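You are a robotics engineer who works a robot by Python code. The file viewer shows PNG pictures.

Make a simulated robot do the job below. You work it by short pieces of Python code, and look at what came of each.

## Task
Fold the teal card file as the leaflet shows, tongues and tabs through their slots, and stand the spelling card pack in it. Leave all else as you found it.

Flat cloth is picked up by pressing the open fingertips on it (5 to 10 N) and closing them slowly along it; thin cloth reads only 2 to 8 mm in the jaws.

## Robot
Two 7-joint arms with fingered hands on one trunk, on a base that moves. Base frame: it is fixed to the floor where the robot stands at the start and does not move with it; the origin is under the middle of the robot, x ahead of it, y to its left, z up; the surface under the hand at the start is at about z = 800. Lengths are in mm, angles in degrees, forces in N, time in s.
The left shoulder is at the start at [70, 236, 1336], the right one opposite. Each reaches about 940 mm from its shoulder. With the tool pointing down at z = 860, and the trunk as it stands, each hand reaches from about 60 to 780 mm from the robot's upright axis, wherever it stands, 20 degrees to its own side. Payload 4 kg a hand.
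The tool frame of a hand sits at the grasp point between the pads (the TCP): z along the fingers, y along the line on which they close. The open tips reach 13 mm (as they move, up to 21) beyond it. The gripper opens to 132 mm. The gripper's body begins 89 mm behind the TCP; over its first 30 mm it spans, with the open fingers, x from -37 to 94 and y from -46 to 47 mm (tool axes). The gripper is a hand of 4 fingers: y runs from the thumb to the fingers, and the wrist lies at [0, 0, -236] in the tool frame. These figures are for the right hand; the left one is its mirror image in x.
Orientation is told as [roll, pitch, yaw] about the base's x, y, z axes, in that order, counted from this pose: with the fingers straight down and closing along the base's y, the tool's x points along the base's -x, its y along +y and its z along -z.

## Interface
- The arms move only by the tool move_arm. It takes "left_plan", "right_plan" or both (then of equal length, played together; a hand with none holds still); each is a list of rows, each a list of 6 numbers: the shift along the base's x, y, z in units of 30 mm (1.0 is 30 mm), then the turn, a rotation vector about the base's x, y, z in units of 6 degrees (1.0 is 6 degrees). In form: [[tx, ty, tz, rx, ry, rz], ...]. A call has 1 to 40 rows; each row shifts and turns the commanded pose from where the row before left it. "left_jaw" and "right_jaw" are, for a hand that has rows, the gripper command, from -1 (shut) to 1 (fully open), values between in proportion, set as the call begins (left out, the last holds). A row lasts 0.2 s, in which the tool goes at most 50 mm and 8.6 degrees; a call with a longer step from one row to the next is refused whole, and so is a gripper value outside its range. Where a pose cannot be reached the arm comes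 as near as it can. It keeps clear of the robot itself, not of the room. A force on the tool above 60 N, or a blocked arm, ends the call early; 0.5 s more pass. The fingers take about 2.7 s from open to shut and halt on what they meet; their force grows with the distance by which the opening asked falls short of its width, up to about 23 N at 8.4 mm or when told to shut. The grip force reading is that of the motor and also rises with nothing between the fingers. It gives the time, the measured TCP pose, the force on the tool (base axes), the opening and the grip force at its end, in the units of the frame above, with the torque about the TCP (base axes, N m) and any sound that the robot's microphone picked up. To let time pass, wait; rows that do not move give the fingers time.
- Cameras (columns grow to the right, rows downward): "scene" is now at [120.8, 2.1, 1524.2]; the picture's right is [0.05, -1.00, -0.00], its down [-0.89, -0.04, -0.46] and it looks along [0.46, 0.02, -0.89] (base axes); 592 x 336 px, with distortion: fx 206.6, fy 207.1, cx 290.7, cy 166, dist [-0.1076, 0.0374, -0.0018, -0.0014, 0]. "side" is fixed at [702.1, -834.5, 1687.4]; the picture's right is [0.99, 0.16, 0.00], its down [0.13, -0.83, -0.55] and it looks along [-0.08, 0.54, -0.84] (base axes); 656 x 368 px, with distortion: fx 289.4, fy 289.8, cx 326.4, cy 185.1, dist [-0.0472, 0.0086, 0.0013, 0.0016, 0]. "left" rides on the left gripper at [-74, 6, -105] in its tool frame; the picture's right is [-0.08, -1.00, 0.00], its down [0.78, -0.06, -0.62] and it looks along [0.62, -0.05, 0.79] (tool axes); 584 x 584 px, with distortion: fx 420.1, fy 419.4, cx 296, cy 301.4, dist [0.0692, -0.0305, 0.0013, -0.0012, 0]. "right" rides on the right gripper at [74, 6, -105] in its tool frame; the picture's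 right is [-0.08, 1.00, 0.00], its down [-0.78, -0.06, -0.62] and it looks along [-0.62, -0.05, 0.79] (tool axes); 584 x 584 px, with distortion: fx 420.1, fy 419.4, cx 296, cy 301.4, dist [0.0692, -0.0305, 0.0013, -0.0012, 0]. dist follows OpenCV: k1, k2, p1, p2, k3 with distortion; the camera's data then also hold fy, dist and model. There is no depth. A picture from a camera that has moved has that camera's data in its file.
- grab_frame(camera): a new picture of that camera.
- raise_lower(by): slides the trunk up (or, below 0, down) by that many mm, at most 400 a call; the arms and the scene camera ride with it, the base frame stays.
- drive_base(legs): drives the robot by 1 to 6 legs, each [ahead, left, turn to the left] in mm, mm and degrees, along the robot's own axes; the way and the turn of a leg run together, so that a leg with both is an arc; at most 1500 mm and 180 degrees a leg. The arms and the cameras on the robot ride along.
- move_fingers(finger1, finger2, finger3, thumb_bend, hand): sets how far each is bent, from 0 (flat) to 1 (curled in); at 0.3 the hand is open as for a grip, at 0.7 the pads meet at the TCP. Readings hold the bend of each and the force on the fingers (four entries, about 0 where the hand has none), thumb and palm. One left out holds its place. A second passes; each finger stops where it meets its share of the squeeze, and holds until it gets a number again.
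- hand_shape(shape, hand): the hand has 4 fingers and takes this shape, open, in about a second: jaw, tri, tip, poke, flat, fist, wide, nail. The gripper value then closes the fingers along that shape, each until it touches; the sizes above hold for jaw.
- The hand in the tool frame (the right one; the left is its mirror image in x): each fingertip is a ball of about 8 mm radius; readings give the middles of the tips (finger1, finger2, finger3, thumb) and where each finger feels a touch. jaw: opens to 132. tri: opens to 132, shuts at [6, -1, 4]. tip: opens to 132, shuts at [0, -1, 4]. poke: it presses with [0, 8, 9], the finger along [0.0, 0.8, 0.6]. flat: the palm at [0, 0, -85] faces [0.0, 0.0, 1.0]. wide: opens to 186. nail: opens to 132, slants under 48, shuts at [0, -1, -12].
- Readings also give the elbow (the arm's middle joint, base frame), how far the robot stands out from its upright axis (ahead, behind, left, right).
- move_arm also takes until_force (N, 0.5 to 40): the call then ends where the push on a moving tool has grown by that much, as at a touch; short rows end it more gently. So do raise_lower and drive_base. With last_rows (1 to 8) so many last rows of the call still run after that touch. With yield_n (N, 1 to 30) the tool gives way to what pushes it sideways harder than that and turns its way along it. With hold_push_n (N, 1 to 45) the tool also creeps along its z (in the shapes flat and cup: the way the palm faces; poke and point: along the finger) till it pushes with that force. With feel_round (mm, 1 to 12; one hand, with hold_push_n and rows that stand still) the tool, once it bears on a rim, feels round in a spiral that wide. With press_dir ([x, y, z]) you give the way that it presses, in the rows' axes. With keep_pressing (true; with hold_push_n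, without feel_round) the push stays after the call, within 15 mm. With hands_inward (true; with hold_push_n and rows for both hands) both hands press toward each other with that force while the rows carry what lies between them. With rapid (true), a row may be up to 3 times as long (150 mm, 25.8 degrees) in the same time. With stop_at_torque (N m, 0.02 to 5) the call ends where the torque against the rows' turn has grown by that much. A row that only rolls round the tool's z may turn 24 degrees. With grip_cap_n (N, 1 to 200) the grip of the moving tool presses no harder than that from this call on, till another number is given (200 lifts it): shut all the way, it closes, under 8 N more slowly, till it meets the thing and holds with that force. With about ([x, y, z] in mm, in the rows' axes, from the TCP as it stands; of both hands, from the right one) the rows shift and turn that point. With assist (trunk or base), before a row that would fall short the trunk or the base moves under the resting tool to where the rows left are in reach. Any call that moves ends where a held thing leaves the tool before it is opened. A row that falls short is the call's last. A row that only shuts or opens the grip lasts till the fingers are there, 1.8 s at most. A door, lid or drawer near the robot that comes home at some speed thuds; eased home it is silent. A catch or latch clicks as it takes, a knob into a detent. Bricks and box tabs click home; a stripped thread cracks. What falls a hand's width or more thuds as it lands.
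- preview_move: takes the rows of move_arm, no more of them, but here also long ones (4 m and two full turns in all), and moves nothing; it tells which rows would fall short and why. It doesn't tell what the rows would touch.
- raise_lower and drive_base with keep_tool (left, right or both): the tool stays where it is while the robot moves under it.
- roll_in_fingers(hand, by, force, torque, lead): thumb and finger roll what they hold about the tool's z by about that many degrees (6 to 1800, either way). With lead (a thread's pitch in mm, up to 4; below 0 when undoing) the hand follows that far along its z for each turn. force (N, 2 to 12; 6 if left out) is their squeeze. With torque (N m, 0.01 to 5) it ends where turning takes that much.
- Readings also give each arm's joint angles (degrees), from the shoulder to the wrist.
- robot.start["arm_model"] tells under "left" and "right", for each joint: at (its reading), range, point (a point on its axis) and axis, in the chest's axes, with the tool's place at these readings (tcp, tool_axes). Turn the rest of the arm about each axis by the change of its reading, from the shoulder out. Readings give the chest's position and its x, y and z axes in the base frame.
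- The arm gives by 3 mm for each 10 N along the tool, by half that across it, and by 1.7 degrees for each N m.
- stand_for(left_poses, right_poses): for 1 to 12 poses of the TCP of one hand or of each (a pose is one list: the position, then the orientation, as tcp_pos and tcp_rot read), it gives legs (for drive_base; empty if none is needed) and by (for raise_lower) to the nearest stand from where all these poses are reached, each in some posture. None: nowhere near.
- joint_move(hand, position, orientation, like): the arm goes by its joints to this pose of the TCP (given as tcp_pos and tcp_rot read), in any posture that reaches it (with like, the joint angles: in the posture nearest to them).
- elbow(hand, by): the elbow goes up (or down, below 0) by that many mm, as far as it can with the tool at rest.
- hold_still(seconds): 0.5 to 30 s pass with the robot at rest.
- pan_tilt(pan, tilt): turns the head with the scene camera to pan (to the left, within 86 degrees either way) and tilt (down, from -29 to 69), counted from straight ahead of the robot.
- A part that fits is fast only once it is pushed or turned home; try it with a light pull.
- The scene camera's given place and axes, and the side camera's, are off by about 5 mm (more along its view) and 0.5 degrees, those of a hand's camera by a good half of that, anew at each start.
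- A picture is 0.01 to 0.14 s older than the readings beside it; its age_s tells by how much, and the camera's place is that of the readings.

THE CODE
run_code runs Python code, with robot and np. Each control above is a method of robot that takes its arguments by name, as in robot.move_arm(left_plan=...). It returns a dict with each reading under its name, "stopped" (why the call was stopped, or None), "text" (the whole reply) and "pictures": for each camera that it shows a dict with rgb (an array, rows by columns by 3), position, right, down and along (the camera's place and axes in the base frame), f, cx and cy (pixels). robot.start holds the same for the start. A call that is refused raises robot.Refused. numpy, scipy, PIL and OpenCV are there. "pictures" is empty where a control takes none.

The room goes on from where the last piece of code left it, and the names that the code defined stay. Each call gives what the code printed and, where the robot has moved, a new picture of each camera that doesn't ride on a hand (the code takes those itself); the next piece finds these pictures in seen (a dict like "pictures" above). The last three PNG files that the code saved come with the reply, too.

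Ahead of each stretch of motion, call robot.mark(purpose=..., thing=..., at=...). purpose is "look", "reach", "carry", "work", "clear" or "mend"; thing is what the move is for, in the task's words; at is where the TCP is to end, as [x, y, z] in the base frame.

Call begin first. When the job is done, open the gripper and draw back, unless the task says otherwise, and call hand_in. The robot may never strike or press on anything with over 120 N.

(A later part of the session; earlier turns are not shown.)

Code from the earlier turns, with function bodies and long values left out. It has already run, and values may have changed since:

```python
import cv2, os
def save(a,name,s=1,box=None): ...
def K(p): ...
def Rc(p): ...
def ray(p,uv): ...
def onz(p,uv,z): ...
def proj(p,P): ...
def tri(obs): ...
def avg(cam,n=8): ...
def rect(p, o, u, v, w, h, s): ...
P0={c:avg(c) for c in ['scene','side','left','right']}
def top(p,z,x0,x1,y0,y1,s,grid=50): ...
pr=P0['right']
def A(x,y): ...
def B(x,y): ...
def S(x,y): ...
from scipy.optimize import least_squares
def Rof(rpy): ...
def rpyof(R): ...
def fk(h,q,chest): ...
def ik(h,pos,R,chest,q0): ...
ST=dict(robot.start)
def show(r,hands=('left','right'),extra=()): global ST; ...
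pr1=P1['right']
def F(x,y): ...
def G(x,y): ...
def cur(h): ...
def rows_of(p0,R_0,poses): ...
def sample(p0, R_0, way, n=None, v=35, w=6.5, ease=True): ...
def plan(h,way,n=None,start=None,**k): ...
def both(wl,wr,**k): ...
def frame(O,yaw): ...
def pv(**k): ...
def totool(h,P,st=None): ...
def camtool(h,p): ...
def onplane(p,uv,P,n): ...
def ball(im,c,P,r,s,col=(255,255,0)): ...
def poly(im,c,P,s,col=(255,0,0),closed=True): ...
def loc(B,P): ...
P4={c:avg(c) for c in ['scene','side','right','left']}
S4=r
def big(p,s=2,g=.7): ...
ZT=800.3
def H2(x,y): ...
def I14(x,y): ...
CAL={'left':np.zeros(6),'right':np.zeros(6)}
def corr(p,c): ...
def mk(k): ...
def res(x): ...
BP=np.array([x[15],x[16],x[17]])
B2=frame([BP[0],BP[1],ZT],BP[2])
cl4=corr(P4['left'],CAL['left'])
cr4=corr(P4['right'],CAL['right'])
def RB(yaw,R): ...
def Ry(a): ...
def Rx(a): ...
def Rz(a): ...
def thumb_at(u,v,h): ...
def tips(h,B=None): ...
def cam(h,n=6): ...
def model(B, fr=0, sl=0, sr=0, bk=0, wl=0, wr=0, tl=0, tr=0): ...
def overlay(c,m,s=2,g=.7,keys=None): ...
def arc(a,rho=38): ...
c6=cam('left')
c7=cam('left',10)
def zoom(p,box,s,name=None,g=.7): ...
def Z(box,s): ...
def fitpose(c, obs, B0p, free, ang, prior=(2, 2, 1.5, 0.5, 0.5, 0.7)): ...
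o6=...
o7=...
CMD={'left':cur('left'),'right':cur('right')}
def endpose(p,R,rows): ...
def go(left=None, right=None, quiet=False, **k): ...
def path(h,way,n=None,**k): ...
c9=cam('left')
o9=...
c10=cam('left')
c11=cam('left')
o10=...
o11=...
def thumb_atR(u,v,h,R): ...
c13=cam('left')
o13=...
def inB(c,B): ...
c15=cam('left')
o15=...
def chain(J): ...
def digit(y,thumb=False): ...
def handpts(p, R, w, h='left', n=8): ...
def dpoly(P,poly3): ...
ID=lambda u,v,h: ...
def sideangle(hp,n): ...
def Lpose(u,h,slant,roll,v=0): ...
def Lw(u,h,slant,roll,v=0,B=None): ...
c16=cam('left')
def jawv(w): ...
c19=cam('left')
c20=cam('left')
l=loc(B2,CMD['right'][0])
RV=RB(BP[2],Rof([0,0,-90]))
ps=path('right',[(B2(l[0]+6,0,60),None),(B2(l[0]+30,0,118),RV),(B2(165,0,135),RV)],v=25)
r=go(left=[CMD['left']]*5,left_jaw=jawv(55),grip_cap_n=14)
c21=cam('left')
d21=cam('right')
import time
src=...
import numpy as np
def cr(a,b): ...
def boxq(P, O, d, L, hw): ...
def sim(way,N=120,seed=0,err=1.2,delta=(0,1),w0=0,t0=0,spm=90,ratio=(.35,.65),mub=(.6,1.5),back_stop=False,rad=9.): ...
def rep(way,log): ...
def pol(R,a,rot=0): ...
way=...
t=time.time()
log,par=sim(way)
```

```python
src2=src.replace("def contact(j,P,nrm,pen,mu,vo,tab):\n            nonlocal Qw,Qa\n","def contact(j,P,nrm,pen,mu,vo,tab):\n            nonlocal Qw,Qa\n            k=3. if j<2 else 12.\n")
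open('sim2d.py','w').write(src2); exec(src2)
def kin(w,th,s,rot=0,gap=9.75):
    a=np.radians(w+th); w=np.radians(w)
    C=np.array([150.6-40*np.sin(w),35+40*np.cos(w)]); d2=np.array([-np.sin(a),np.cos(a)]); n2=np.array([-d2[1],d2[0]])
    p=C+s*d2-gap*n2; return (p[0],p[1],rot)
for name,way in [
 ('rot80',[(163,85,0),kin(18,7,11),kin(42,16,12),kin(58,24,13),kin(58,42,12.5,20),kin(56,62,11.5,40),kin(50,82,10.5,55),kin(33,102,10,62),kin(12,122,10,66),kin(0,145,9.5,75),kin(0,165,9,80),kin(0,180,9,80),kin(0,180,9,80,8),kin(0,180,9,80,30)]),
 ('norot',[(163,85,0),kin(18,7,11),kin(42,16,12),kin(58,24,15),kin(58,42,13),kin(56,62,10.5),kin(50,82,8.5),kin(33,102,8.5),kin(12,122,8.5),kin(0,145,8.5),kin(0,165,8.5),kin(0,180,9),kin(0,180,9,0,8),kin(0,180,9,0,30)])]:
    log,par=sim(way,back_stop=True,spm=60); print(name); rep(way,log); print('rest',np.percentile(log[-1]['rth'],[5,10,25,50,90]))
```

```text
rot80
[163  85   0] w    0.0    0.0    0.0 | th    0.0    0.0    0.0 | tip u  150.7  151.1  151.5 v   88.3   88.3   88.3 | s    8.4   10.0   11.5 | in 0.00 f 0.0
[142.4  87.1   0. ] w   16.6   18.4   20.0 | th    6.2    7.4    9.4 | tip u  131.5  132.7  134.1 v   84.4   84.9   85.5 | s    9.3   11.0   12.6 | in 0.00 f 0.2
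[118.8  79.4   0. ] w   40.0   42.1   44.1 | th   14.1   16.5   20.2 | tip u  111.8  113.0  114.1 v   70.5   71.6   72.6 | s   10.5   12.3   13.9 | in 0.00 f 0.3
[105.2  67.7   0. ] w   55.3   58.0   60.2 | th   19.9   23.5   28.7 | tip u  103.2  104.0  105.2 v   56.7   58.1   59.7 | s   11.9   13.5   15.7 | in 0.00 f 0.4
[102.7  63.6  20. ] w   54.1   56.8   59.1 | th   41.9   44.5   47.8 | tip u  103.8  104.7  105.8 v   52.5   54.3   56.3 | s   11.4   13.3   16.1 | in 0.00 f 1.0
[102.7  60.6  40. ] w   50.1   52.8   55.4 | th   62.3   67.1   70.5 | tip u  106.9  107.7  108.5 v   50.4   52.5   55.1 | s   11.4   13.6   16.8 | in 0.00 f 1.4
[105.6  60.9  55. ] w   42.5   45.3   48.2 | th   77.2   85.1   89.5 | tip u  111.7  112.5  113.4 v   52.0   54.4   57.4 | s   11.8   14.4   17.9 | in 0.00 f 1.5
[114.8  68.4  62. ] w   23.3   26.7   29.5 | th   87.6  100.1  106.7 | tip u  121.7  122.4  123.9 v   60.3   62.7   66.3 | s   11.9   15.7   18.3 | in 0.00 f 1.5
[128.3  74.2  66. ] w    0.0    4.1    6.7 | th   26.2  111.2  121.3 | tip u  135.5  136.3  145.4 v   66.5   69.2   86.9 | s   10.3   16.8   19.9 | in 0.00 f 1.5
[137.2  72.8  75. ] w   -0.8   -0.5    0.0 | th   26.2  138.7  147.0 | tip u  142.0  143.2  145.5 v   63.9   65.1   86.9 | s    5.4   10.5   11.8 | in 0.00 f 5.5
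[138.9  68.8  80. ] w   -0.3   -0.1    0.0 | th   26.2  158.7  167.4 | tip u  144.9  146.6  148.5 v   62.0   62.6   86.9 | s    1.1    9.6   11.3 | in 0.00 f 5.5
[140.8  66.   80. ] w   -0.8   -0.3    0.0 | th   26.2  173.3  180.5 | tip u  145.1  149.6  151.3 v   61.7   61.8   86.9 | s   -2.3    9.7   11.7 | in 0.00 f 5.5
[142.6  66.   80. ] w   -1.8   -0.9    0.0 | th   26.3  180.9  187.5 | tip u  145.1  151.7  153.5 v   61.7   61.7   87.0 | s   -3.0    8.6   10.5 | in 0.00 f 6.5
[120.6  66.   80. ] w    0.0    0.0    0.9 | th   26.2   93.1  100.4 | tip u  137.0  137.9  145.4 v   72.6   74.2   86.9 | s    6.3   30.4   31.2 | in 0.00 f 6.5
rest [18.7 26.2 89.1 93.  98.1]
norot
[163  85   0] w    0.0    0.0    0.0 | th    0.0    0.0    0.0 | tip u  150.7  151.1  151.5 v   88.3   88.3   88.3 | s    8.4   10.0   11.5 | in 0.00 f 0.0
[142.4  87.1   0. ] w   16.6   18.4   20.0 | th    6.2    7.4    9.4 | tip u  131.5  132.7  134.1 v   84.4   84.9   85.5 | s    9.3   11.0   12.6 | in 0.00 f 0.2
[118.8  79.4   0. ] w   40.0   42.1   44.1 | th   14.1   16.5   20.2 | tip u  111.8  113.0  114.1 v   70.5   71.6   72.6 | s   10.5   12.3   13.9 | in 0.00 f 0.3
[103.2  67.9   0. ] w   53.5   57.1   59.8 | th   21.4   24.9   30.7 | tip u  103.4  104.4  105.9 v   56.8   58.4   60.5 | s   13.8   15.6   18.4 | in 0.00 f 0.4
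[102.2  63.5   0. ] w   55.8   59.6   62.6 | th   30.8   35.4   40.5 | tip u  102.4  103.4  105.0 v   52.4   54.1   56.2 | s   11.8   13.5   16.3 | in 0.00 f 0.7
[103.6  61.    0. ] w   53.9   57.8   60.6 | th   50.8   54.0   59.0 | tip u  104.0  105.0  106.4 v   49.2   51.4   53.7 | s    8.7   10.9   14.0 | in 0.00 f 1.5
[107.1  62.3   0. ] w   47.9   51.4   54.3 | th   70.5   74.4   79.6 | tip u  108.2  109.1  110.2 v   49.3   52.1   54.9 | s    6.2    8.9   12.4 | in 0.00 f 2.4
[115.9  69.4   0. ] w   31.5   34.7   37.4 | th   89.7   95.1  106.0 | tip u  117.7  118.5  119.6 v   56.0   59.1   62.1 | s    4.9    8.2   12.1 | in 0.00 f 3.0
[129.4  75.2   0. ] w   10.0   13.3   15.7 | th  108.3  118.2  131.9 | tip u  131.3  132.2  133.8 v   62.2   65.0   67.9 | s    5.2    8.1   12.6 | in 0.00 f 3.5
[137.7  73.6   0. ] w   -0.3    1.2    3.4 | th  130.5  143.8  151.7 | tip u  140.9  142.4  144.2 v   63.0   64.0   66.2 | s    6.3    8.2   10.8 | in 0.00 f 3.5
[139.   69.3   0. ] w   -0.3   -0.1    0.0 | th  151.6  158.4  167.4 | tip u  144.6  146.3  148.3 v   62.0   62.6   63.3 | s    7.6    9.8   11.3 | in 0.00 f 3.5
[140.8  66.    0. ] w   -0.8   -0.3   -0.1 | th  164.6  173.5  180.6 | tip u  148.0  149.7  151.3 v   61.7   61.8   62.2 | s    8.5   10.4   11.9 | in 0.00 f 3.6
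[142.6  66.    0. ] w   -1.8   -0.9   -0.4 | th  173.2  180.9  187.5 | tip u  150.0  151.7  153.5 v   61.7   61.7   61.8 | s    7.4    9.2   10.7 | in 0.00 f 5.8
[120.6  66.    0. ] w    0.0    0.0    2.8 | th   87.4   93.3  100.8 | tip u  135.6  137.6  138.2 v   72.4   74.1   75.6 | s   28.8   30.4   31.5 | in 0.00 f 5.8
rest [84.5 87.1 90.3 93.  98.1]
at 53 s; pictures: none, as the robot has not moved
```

```python
TABWAY=[(163,85,0),kin(18,7,11),kin(42,16,12),kin(58,24,15),kin(58,42,13),kin(56,62,10.5),kin(50,82,8.5),kin(33,102,8.5),kin(12,122,8.5),kin(0,145,8.5),kin(0,165,8.5),kin(0,180,9),kin(0,180,9,0,8),kin(0,180,9,0,30)]
for kw in (dict(ratio=(.7,1.3)),dict(mub=(.3,.6)),dict(err=2.2),dict(ratio=(.15,.35))):
    log,par=sim(TABWAY,back_stop=True,spm=50,N=100,**kw); print(kw,'rest',np.percentile(log[-1]['rth'],[5,10,25,50,90]),'ok',np.mean(log[-1]['rth']>70), 'wmax',np.percentile(log[5]['w'],[50,90]))
# left camera calibration from the views of the still blank
o16=[('sideL',1,H2(333,439)),('fsL',0,H2(224,341)),('fsL',3,H2(231,315)),('sideR',1,H2(940,534)),('fsR',3,H2(1021,459)),('front',2,H2(295,171)),('front',1,H2(404,231)),('front',-3,H2(1083,336)),('front',-2,H2(973,350))]
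views=[(c6,o6,93.6),(c7,o7,67.5),(c9,o9,84.7),(c10,o10,73.4),(c11,o11,70.1),(c13,o13,83.1),(c15,o15,90.5),(c16,o16,90.5)]
def res(x):
    out=[]; Bx=frame([x[6],x[7],ZT],x[8])
    for i,(c,o,fr) in enumerate(views):
        m=model(Bx,fr=fr+x[9+i]); cc=corr(c,x[:6])
        for k,j,uv in o: out+=list(proj(cc,m[k][j])[0]-uv)
    return np.r_[np.array(out)/1.5,x[:3]/3,x[3:6]/.5,(x[6:8]-BP[:2])/1.,(x[8]-BP[2])/.3,x[9:]/1.]
sol=least_squares(res,np.r_[np.zeros(6),BP,np.zeros(len(views))],loss='soft_l1'); print(np.round(sol.x,2),np.sqrt(np.mean(sol.fun[:-17]**2))*1.5)
DL=sol.x[:6]
_cam=cam
def cam(h,n=6):
    p=_cam(h,n); return corr(p,DL) if h=='left' else p
c21b=corr(c21,DL)
def I16(x,y): return (x/1.6-.19,y/1.6-.19)
oR=[('sideL',4,I16(376,219)),('sideL',3,I16(52,235)),('back',1,I16(733,79)),('wingL',0,I16(507,93)),('wingL',3,I16(713,74)),('base',2,I16(436,313)),('back',2,I16(698,305)),('sideR',3,I16(165,476)),('base',3,I16(23,333))]
oL=[('sideL',2,H2(346,839),c21b),('sideR',2,H2(844,866),c21b),('sideR',1,H2(745,864),c21b),('sideL',1,H2(408,844),c21b),('front',5,H2(375,738),c21b),('front',6,H2(822,763),c21b)]
B4,a4=fitpose(d21,oR+oL,BP,['sl','sr','fr'],dict(fr=90,sl=90,sr=90),prior=(4,4,1,.7,.5,1.5))
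print('edge',loc(B2,onz(d21,[I16(190,495),I16(330,930)],ZT)))
```

```text
{'ratio': (0.7, 1.3)} rest [ 0.   0.   0.   0.  94.1] ok 0.46 wmax [65.1 69.1]
{'mub': (0.3, 0.6)} rest [ 0.   0.   0.  86.5 98.2] ok 0.54 wmax [57.9 65.2]
{'err': 2.2} rest [  0.   80.8  87.6  92.2 103.2] ok 0.91 wmax [57.4 62.4]
{'ratio': (0.15, 0.35)} rest [  0.    0.    0.   92.6 101.5] ok 0.63 wmax [52.4 57.1]
[  -7.3   -2.     1.5   -0.    -0.8   -0.7  327.5 -112.4    3.6   -1.4   -0.2   -0.7    0.2    1.6    0.1   -1.    -1.4] 1.8329740283240687
pose d [-1.1  3.1  0.5 -0.1 -0.3 -1.2] {'sl': 91.3, 'sr': 90.4, 'fr': 90.7} res [0.1 3.4 3.2 1.1 3.4 3.3 0.2 2.4 6.2 1.6 3.2 2.5 3.1 1.1 1.1]
edge [[  30.5 -114.2    0. ]
 [  -8.5 -627.7    0. ]]
at 53 s; pictures: none, as the robot has not moved
```

```python
def balls(im,c,h,s,st=None,r=9,col=(255,255,0)):
    st=st or ST; p=np.array(st[h+'_tcp_pos']);R=Rof(st[h+'_tcp_rot'])
    for t in st[h+'_fingertips']:
        P=p+R@np.array(t); d=P-c['position']; D=np.linalg.norm(d); d/=D; e1=np.cross(d,[.3,.5,.8]); e1/=np.linalg.norm(e1); e2=np.cross(d,e1)
        poly(im,c,[P+r*(np.cos(a)*e1+np.sin(a)*e2) for a in np.linspace(0,2*np.pi,20,endpoint=False)],s,col)
im=big(P4['left'],2,.55)
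balls(im,P4['left'],'left',2,S4,col=(255,255,255)); balls(im,corr(P4['left'],CAL['left']),'left',2,S4); balls(im,corr(corr(P4['left'],CAL['left']),DL),'left',2,S4,col=(255,0,0))
save(np.hstack([im[250:750,:300],im[350:850,868:]]),'a.png',2)
im=big(d21,2,.55); balls(im,d21,'right',2); save(im[280:750,400:850],'b.png',2)
im=big(P0['right'],2,.55); balls(im,corr(P0['right'],CAL['right']),'right',2,robot.start); save(np.hstack([im[350:850,:300],im[250:750,868:]]),'c.png',2)
```

```text
at 53 s; pictures: a.png, b.png, c.png
```

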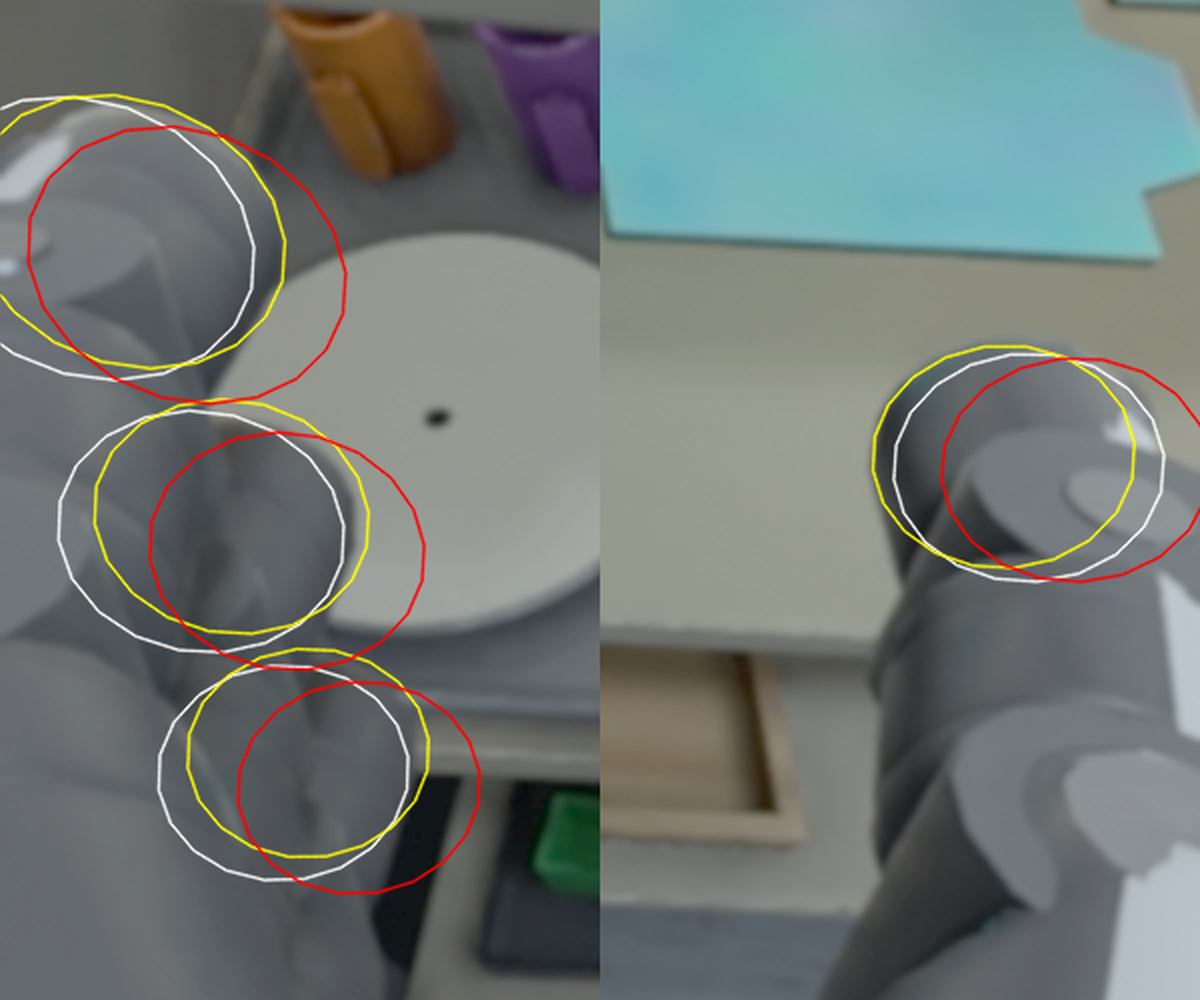

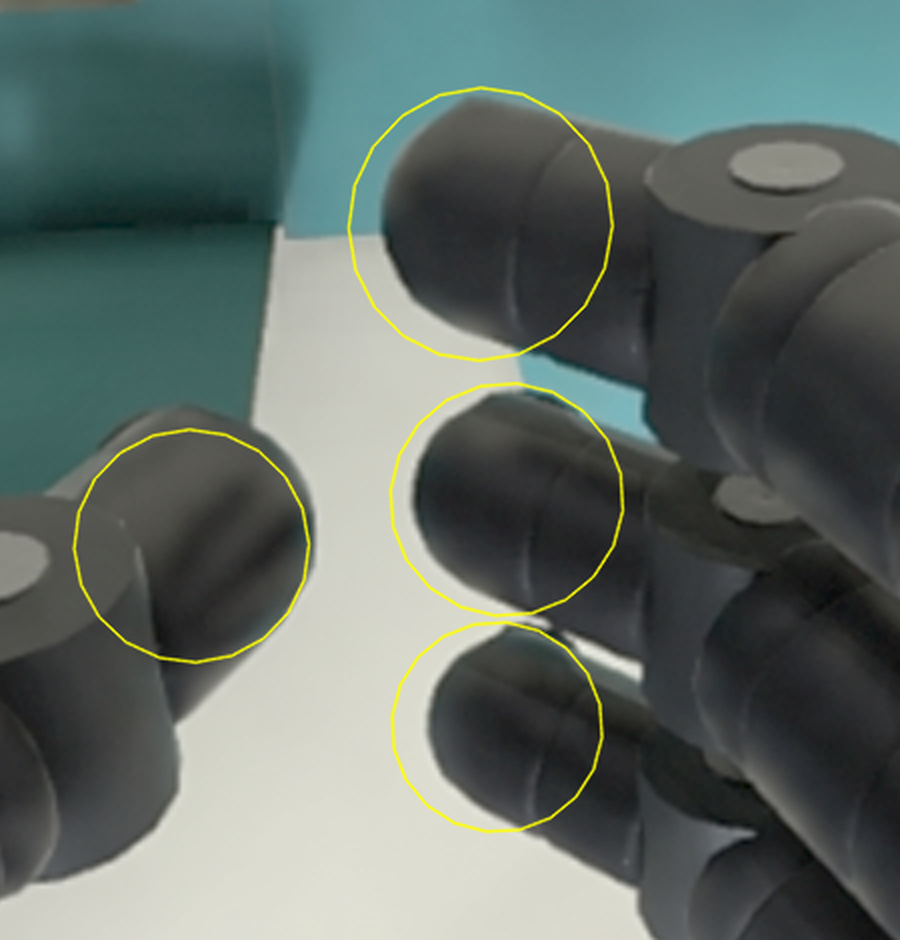

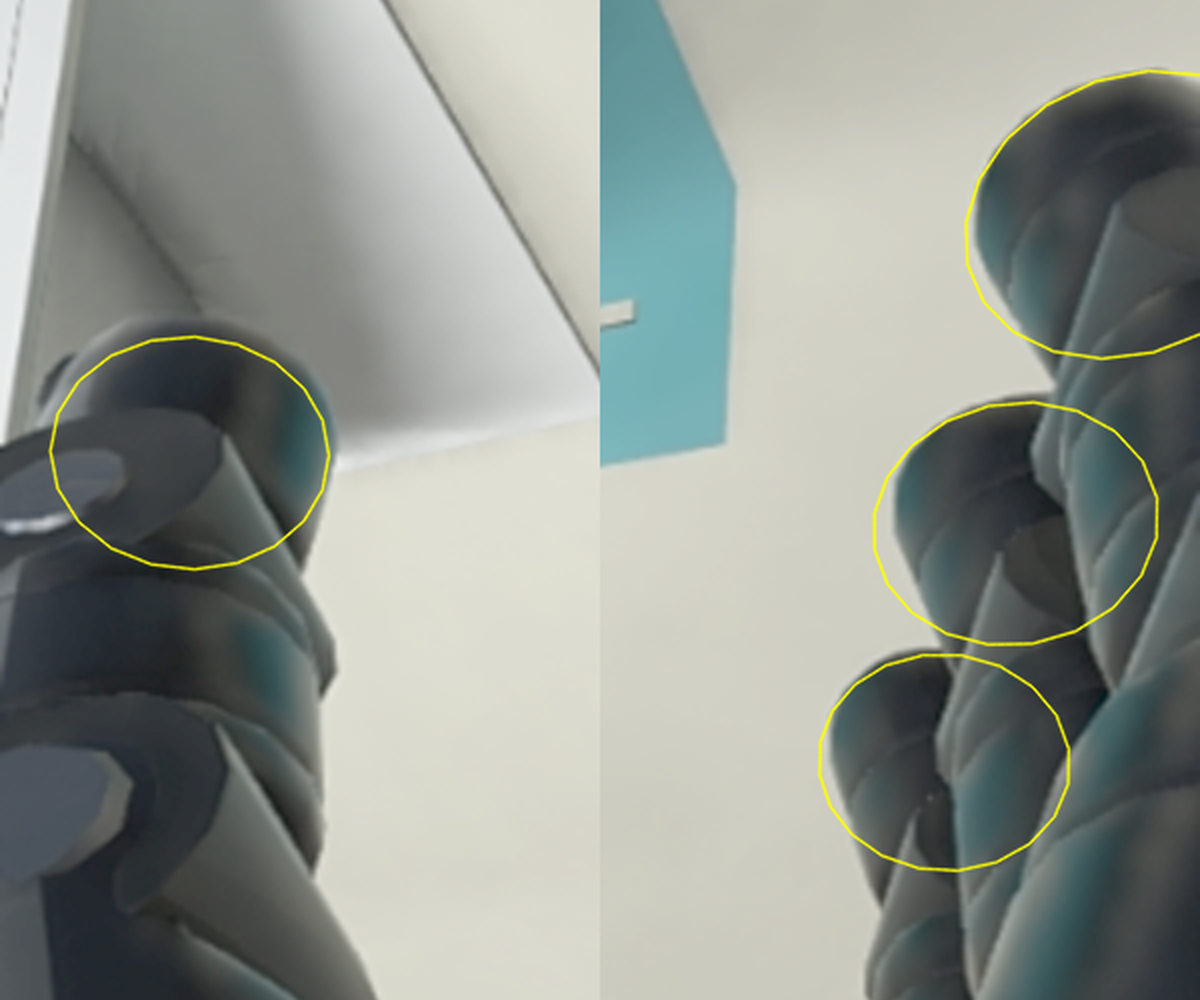

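```python
cam=_cam
src3=src2.replace("def sim(way,N=120,","def simv(way,per=0,N=120,")
src3=src3.replace("way=np.array(way,float); s=","WV=np.array(way,float); way=WV.mean(-1); s=")
src3=src3.replace("W=np.array([np.interp(t,s,way[:,i]) for i in range(3)])","ix=np.interp(t,s,np.arange(len(s))); rp=None")
src3=src3.replace("B=W[:2,i][:,None]+E;","j0=min(int(ix[i]),len(s)-2); Wi=WV[j0]+(WV[j0+1]-WV[j0])*(ix[i]-j0); B=Wi[:2]+E;")
src3=src3.replace("wb=np.radians(W[2,i]-W[2,max(i-1,0)])","wb=0 if rp is None else np.radians(Wi[2]-rp); rp=Wi[2]")
src3=src3.replace("    Y=np.radians(60);","    if per: mb,mc,rt,de=[np.tile(q[:per],N//per) for q in (mb,mc,rt,de)]; E=np.tile(E[:,:per],(1,N//per))\n    Y=np.radians(60);")
exec(src3)
g=10.75
base=np.array([kin(42,16,12,0,g),kin(58,24,14,0,g),kin(58,42,12,0,g),kin(56,62,10,0,g),kin(50,82,8,0,g),kin(33,102,8,0,g),kin(12,122,8,0,g),kin(0,145,8,0,g),kin(0,165,8.5,0,g),kin(0,180,9,0,g),kin(0,180,9,0,9)])
def evalc(cands,per,seed,**kw):
    WV=np.repeat(np.array(cands).transpose(1,2,0),per,axis=2)
    log,par=simv(WV,per=per,N=WV.shape[2],seed=seed,back_stop=True,spm=36,rad=10.,w0=0,**kw)
    ok=(log[-1]['th']>160)&(log[-1]['f']<8)
    return ok.reshape(len(cands),per).mean(1),log,par
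pre=np.array([(164,85,0),kin(18,7,11,0,g)])
KW=dict(ratio=(.3,.95),mub=(.65,1.4),err=1.6)
mu=base.copy(); sg=np.zeros_like(base); sg[1:8,:2]=1.6
rg=np.random.default_rng(1); t=time.time()
def smooth(n):
    e=rg.normal(size=(n,)+base.shape); e=(e+np.roll(e,1,1)+np.roll(e,-1,1))/3**.5; return e
for it in range(3):
    cands=mu+sg*smooth(24); cands[0]=mu
    sc_,_,_=evalc([np.vstack([pre,c]) for c in cands],48,it,**KW)
    top_=np.argsort(-sc_)[:6]; print(it,sc_[0],np.round(sc_[top_],2),time.time()-t); mu=cands[top_].mean(0)
print(mu[:,:2].T); print(base[:,:2].T)
```

```text
0 0.7291666666666666 [0.8 0.8 0.8 0.8 0.8 0.8] 11.496456861495972
1 0.75 [0.8 0.8 0.8 0.8 0.8 0.8] 20.92984938621521
2 0.7291666666666666 [0.8 0.8 0.8 0.8 0.7 0.7] 32.103360652923584
[[119.4 103.5 103.3 103.5 107.3 113.9 128.  136.  138.  139.8 141.6]
 [ 80.2  70.7  65.   61.2  62.8  69.5  76.2  74.6  69.6  66.   66. ]]
[[119.4 104.3 103.  103.6 106.8 115.6 129.1 137.2 138.  139.8 141.6]
 [ 80.2  68.8  64.7  62.2  63.3  70.5  76.3  74.6  69.6  66.   66. ]]
at 53 s; pictures: none, as the robot has not moved
```

```python
np.set_printoptions(precision=2)
way=np.vstack([pre,base])
sc_,log,par=evalc([way],900,5,**KW); ok=(log[-1]['th']>160)&(log[-1]['f']<8); print(sc_)
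for k,bins in (('rt',[.3,.4,.5,.6,.7,.8,.95]),('mb',[.65,.8,.95,1.1,1.4]),('eu',[-5,-2,-1,0,1,2,5]),('ev',[-5,-2,-1,0,1,2,5])):
    d=np.digitize(par[k],bins); print(k,[(bins[i-1],round(float(ok[d==i].mean()),2)) for i in range(1,len(bins))])
sel=(par['rt']<.6)&(par['mb']>.9); print('likely',ok[sel].mean())
np.set_printoptions(precision=1)
rep(way,[{k:v[sel] for k,v in L.items()} for L in log])
```

```text
[0.71]
rt [(0.3, 0.95), (0.4, 0.9), (0.5, 0.9), (0.6, 0.77), (0.7, 0.56), (0.8, 0.37)]
mb [(0.65, 0.43), (0.8, 0.61), (0.95, 0.78), (1.1, 0.89)]
eu [(-5, 0.84), (-2, 0.83), (-1, 0.81), (0, 0.76), (1, 0.63), (2, 0.29)]
ev [(-5, 0.48), (-2, 0.61), (-1, 0.73), (0, 0.8), (1, 0.76), (2, 0.82)]
likely 0.9197080291970803
[164.  85.   0.] w    0.0    0.0    0.0 | th    0.0    0.0    0.0 | tip u  150.7  151.1  151.5 v   88.3   88.3   88.3 | s    7.7   10.0   12.2 | in 0.00 f 0.0
[143.3  87.6   0. ] w   16.0   18.1   20.2 | th    6.7    8.4   10.6 | tip u  130.8  132.7  134.7 v   84.1   84.9   85.6 | s    8.6   10.9   13.2 | in 0.00 f 0.3
[119.4  80.2   0. ] w   38.7   41.4   44.1 | th   15.4   18.5   23.0 | tip u  111.5  113.1  114.7 v   69.9   71.5   73.0 | s    9.9   12.0   14.4 | in 0.00 f 0.3
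[104.3  68.8   0. ] w   53.1   56.6   60.3 | th   22.3   26.9   34.0 | tip u  103.0  104.5  105.9 v   56.1   58.3   60.7 | s   12.0   14.3   17.2 | in 0.00 f 0.4
[103.   64.7   0. ] w   56.2   59.9   64.1 | th   27.5   33.3   39.7 | tip u  101.7  103.2  104.6 v   51.8   54.2   56.7 | s   10.4   12.7   15.5 | in 0.00 f 0.6
[103.6  62.2   0. ] w   56.0   59.7   63.9 | th   42.3   47.1   52.8 | tip u  102.3  103.9  105.3 v   48.6   51.3   54.1 | s    7.5   10.4   13.5 | in 0.00 f 1.4
[106.8  63.3   0. ] w   49.7   53.5   57.5 | th   63.2   68.7   74.8 | tip u  106.4  107.8  109.0 v   48.3   51.7   55.1 | s    4.1    7.8   11.7 | in 0.00 f 3.2
[115.6  70.5   0. ] w   33.3   36.6   40.3 | th   84.8   94.1  106.9 | tip u  116.4  117.4  118.8 v   54.8   58.3   62.2 | s    2.3    6.5   11.3 | in 0.00 f 5.4
[129.1  76.3   0. ] w   10.7   14.4   16.8 | th  105.2  120.7  133.8 | tip u  130.4  131.6  134.7 v   61.9   64.2   68.1 | s    3.8    6.6   12.0 | in 0.00 f 6.4
[137.2  74.6   0. ] w   -0.3    1.8    4.5 | th  130.4  145.7  151.9 | tip u  139.8  142.5  144.9 v   63.0   63.7   66.0 | s    5.3    7.2    9.6 | in 0.00 f 6.4
[138.   69.6   0. ] w   -0.3   -0.1    1.0 | th  149.9  158.9  170.1 | tip u  143.9  146.5  149.0 v   61.9   62.6   63.4 | s    7.3    9.7   11.9 | in 0.00 f 6.4
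[139.8  66.    0. ] w   -1.0   -0.2   -0.1 | th  163.5  173.8  182.5 | tip u  147.3  149.8  152.1 v   61.7   61.8   62.3 | s    8.0   10.4   12.9 | in 0.00 f 6.4
[141.6  66.    0. ] w   -1.9   -0.9   -0.3 | th  171.2  181.4  190.2 | tip u  149.2  151.9  154.3 v   61.7   61.7   62.0 | s    6.5    9.0   11.4 | in 0.00 f 7.3
at 53 s; pictures: none, as the robot has not moved
```

```python
oL=[('sideL',2,H2(346,839),c21),('sideR',2,H2(844,866),c21),('sideR',1,H2(745,864),c21),('sideL',1,H2(408,844),c21),('front',5,H2(375,738),c21),('front',6,H2(822,763),c21)]
B4,a4=fitpose(d21,oR,BP,['sl','sr'],dict(fr=90,sl=90,sr=90),prior=(4,4,1,.7,.5,1.5))
B4b,a4=fitpose(d21,oR+oL,BP,['sl','sr'],dict(fr=90,sl=90,sr=90),prior=(4,4,1,.7,.5,1.5))
print(loc(B2,B4(150,0,0)),loc(B2,B4b(150,0,0)),loc(B2,B4b(0,0,0)))
# table edge from all right-camera views
E=np.vstack([onz(corr(pr,CAL['right']),[(2,26),(80,12),(150,1)],ZT),onz(corr(pr1,CAL['right']),[F(0,897),F(500,819),F(1050,747)],ZT),onz(cr4,[I14(295,644),I14(357,816)],ZT),onz(cl4,[H2(2,160),H2(548,213)],ZT)])
cf=np.polyfit(E[:,1],E[:,0],1); print(cf, np.degrees(np.arctan(-cf[0])), E[:,0]-np.polyval(cf,E[:,1]), np.polyval(cf,-115))
TY=float(np.degrees(np.arctan(-cf[0])))
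# file pose as a rigid transform carried by the left hand
def BT(B):
    O=B(0,0,0); return O,np.array([B(1,0,0)-O,B(0,1,0)-O,B(0,0,1)-O]).T
def TB(O,R): return lambda u,v,h: O+R@np.array([u,v,h],float)
Of,Rf=BT(B4b); yawf=np.degrees(np.arctan2(Rf[1,0],Rf[0,0])); Rf=Rz(yawf); Of[2]=ZT
pL,RLh=CMD['left']; GR=(Rf.T@(pL-Of),Rf.T@RLh); print(GR[0],yawf)
def hand_for(O,R): return O+R@GR[0],R@GR[1]
YE=-115.
EDGE=frame([np.polyval(cf,YE),YE,ZT],TY)
def crease_at(a,h,v=0):  # outer corner of the back crease, relative to the table edge
    return hand_for(EDGE(a-151.3,v,h),Rz(TY))
way=[crease_at(100,3),crease_at(-25,3),crease_at(-42,-3)]+[crease_at(-43*np.cos(np.radians(a)),-41*np.sin(np.radians(a))) for a in (20,40,60,75)]+[crease_at(-5,-40)]
psE=path('left',way,v=14)
print(len(psE),pv(left_plan=rows_of(*CMD['left'],psE)))
ch=np.array(ST['chest position']); q=np.array(ST['left_joint angles']); print(ch,q)
for p,R in psE[::3]:
    q,e,el=ik('left',p,R,ch,q); print(p,q,round(e,1),el)
```

```text
pose d [-1.1  0.2  2.3  0.1  0.1 -0.4] {'sl': 90.5, 'sr': 91.5} res [0.1 0.4 2.4 1.1 2.8 2.  0.9 0.6 0.5]
pose d [-1.8 -2.8 -0.7 -0.2 -0.4  0.3] {'sl': 90.5, 'sr': 90.6} res [6.  2.  2.6 3.8 4.6 2.5 1.8 2.5 5.  2.2 4.6 4.3 2.1 0.8 3.7]
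[148.9  -0.9   1.9] [148.   -1.8   0.2] [-2.  -2.6 -0.7]
[ -0.1 344.3] 3.991128816777021 [ 0.5 -0.   0.3  0.9 -0.2 -2.2  2.1  1.1 -0.8 -1.7] 352.32046770613283
[30.7  3.5 44.3] 4.732922843093023
19 ['every row is in reach']
[ -85.4 -125.1 1335.2] [-20.6  -6.2 -46.  105.1  55.1 -23.   72.7]
[ 351.7 -113.3  845.3] [-16.4  -1.9 -51.3 104.4  60.8 -26.3  75.9] 0.0 [-98.   74.7 997.5]
[ 315.8 -113.2  847.6] [-22.3  -1.3 -52.3 108.1  60.6 -22.5  74. ] 0.0 [-132.4   78.3 1007. ]
[ 276.2 -115.6  847.6] [-28.1  -0.8 -53.9 110.3  60.9 -17.6  73.1] 0.0 [-166.1   80.7 1020.2]
[ 236.8 -119.2  847.6] [-33.4  -0.  -56.1 111.5  61.5 -12.6  73.2] 0.0 [-195.5   84.7 1035.2]
[ 196.6 -122.4  845.9] [-38.2   1.1 -58.3 111.6  62.2  -7.5  74.3] 0.0 [-221.    91.  1051.1]
[ 202.  -122.   815.1] [-35.6   1.5 -56.9 105.8  60.8  -7.6  79.8] 0.0 [-207.5   93.5 1041.9]
[ 226.8 -120.3  804.6] [-31.9   1.2 -55.6 103.5  59.9 -10.3  81.4] 0.0 [-187.8   92.1 1030.3]
at 53 s; pictures: scene, side
```

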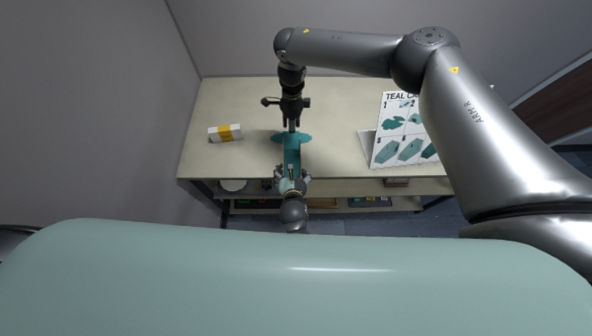

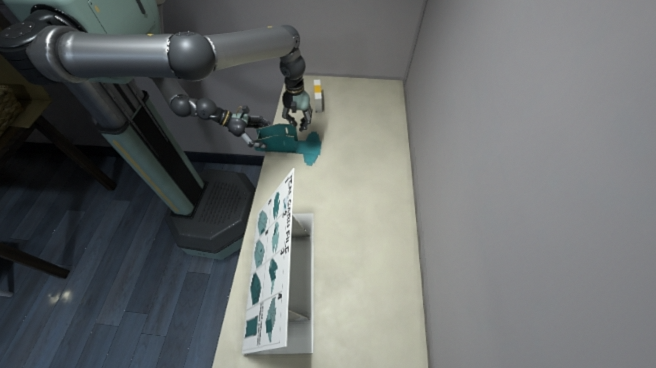

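```python
TY=3.8
EDGE=frame([352.6,YE,ZT],TY)
way=[crease_at(100,3),crease_at(-25,3),crease_at(-42,-3)]+[crease_at(-43*np.cos(np.radians(a)),-41*np.sin(np.radians(a))) for a in (20,40,60,75)]+[crease_at(-6,-40)]
psE=path('left',way,n=22,v=14)
FE=TB(EDGE(-151.3,0,-40),Rz(TY))   # where the file is to stand
RT=RB(TY,Rof([0,0,-90]))
psR=path('right',[(FE(164+55,85,135),RT)],n=22)
print(pv(left_plan=rows_of(*CMD['left'],psE),right_plan=rows_of(*CMD['right'],psR)))
robot.mark(purpose='work',thing='teal card file back',at=[float(x) for x in psE[-1][0]])
r=go(left=psE,right=psR,right_jaw=jawv(90)); print(ST['right_fingertips'],ST['left_fingertips'])
c22=cam('left'); d22=cam('right')
FN=TB(EDGE(-157.3,0,-40),Rz(TY))
save(overlay(c22,model(FN,fr=90,sl=90,sr=90,bk=82)),'a.png',.8); save(overlay(d22,model(FN,fr=90,sl=90,sr=90,bk=82)),'b.png')
```

```text
['every row is in reach']
t 57.9 stopped None
left [223.0, -119.2, 804.2] [-0.3, -54.5, 3.9] F [-0.9, 0.2, 0.0] T [0.02, -0.03, 0.06] w 59.7 g 14.3 ff [4.6, 3.3, 6.1, 0.1, 13.8, 0.0]
right [412.5, -24.5, 888.5] [-0.5, -0.4, -85.9] F [0.4, 0.1, 0.2] T [0.0, 0.01, 0.01] w 87.6 g 0.0 ff [0.0, 0.0, 0.0, 0.1, 0.0, 0.0]
  + left_touch [[-23.0, 31.1, 5.9], [-0.9, 31.3, 5.1], [23.3, 31.0, 4.7], [-0.1, -34.3, 5.0]]
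  + left joints allow a turn about the tool's z of [260.0, -30.0]
  + right joints allow a turn about the tool's z of [10.0, -190.0]
[[23.4, 53.0, 6.4], [0.1, 52.7, 6.1], [-23.5, 52.0, 5.4], [0.6, -54.1, 3.5]] [[-23.3, 36.9, 5.1], [0.9, 37.5, 5.0], [22.5, 36.8, 4.9], [-0.1, -39.8, 4.3]]
at 58 s; pictures: scene, side, a.png, b.png
```

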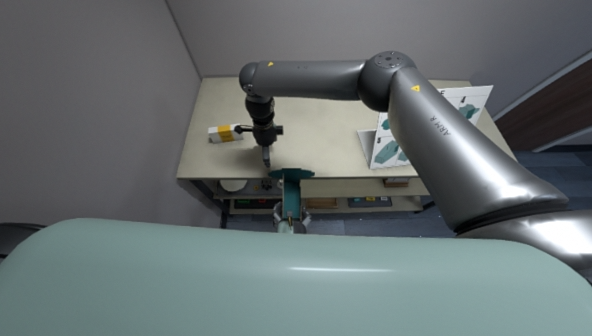

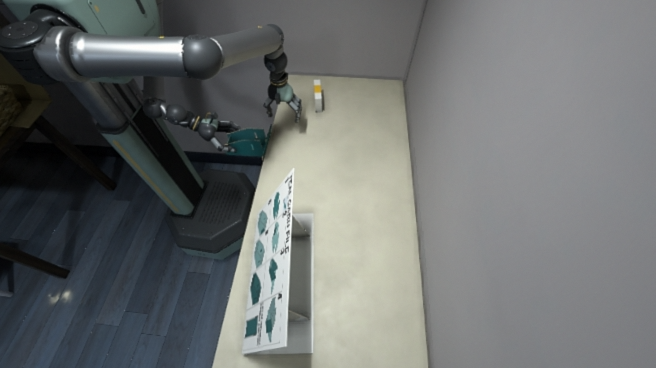

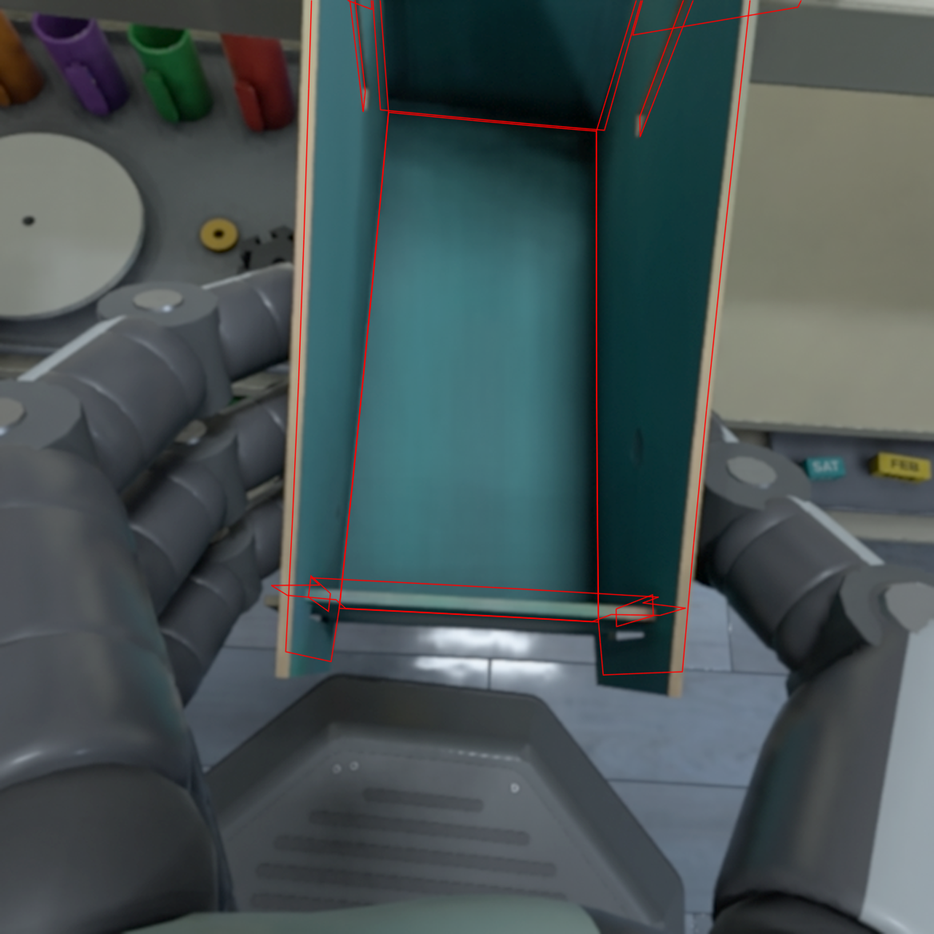

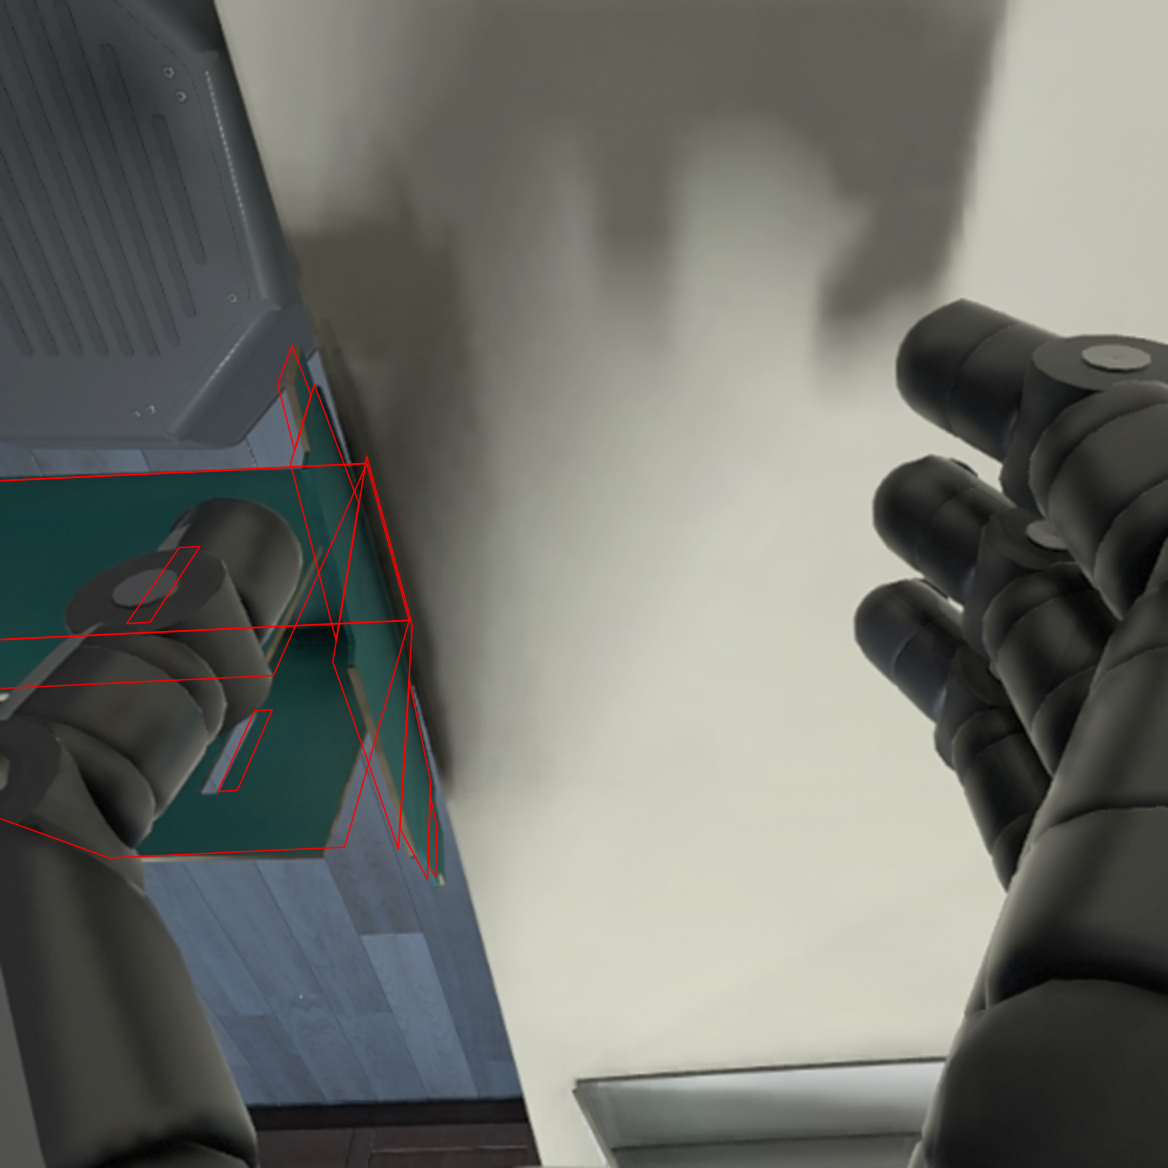

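```python
print(CMD['left'][0],cur('left')[0],CMD['right'][0],cur('right')[0])
CMD['right']=cur('right')
p,R=CMD['left']; Ue=Rz(TY)[:,0]
ps=[(p+Ue*d,R) for d in (3,5.5,7.5,9,10.5,12,13.5,15,16.5)]
robot.mark(purpose='work',thing='teal card file back',at=[float(x) for x in p+Ue*11])
r=go(left=ps,until_force=3.5)
c23=cam('left'); d23=cam('right',10)
save(overlay(d23,model(FE,fr=90,sl=90,sr=90,bk=90)),'b.png'); zoom(d23,(60,140,280,460),4,'a.png',.55)
```

```text
[ 226.1 -119.9  804.6] [ 223.  -119.2  804.2] [414.5 -25.7 895.3] [412.5 -24.5 888.5]
t 59.5 stopped stopped in row 6 (left hand): the force on the tool changed by as much as was asked; the commanded pose now lies on the row's line, as far along as the tool got
left [233.0, -119.2, 804.3] [-0.5, -54.6, 3.8] F [-1.5, -0.6, -0.1] T [-0.02, -0.02, 0.01] w 59.6 g 13.7 ff [4.7, 3.3, 7.0, 0.1, 15.1, 0.1]
right [412.5, -24.5, 888.2] [-0.5, -0.4, -85.9] F [-0.6, 0.0, -0.7] T [0.02, 0.02, 0.01] w 87.6 g 0.0 ff [0.0, 0.1, 0.1, 0.0, 0.0, 0.0]
  + left_touch [[-23.1, 29.9, 5.2], [-0.3, 30.8, 5.1], [22.4, 31.4, 4.9], [-0.1, -34.3, 3.6]]
  + left joints allow a turn about the tool's z of [260.0, -40.0]
  + stopped in row 6 (left hand) the force on the tool changed by as much as was asked; the commanded pose now lies on the row's line, as far along as the tool got
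at 60 s; pictures: scene, side, b.png, a.png
```

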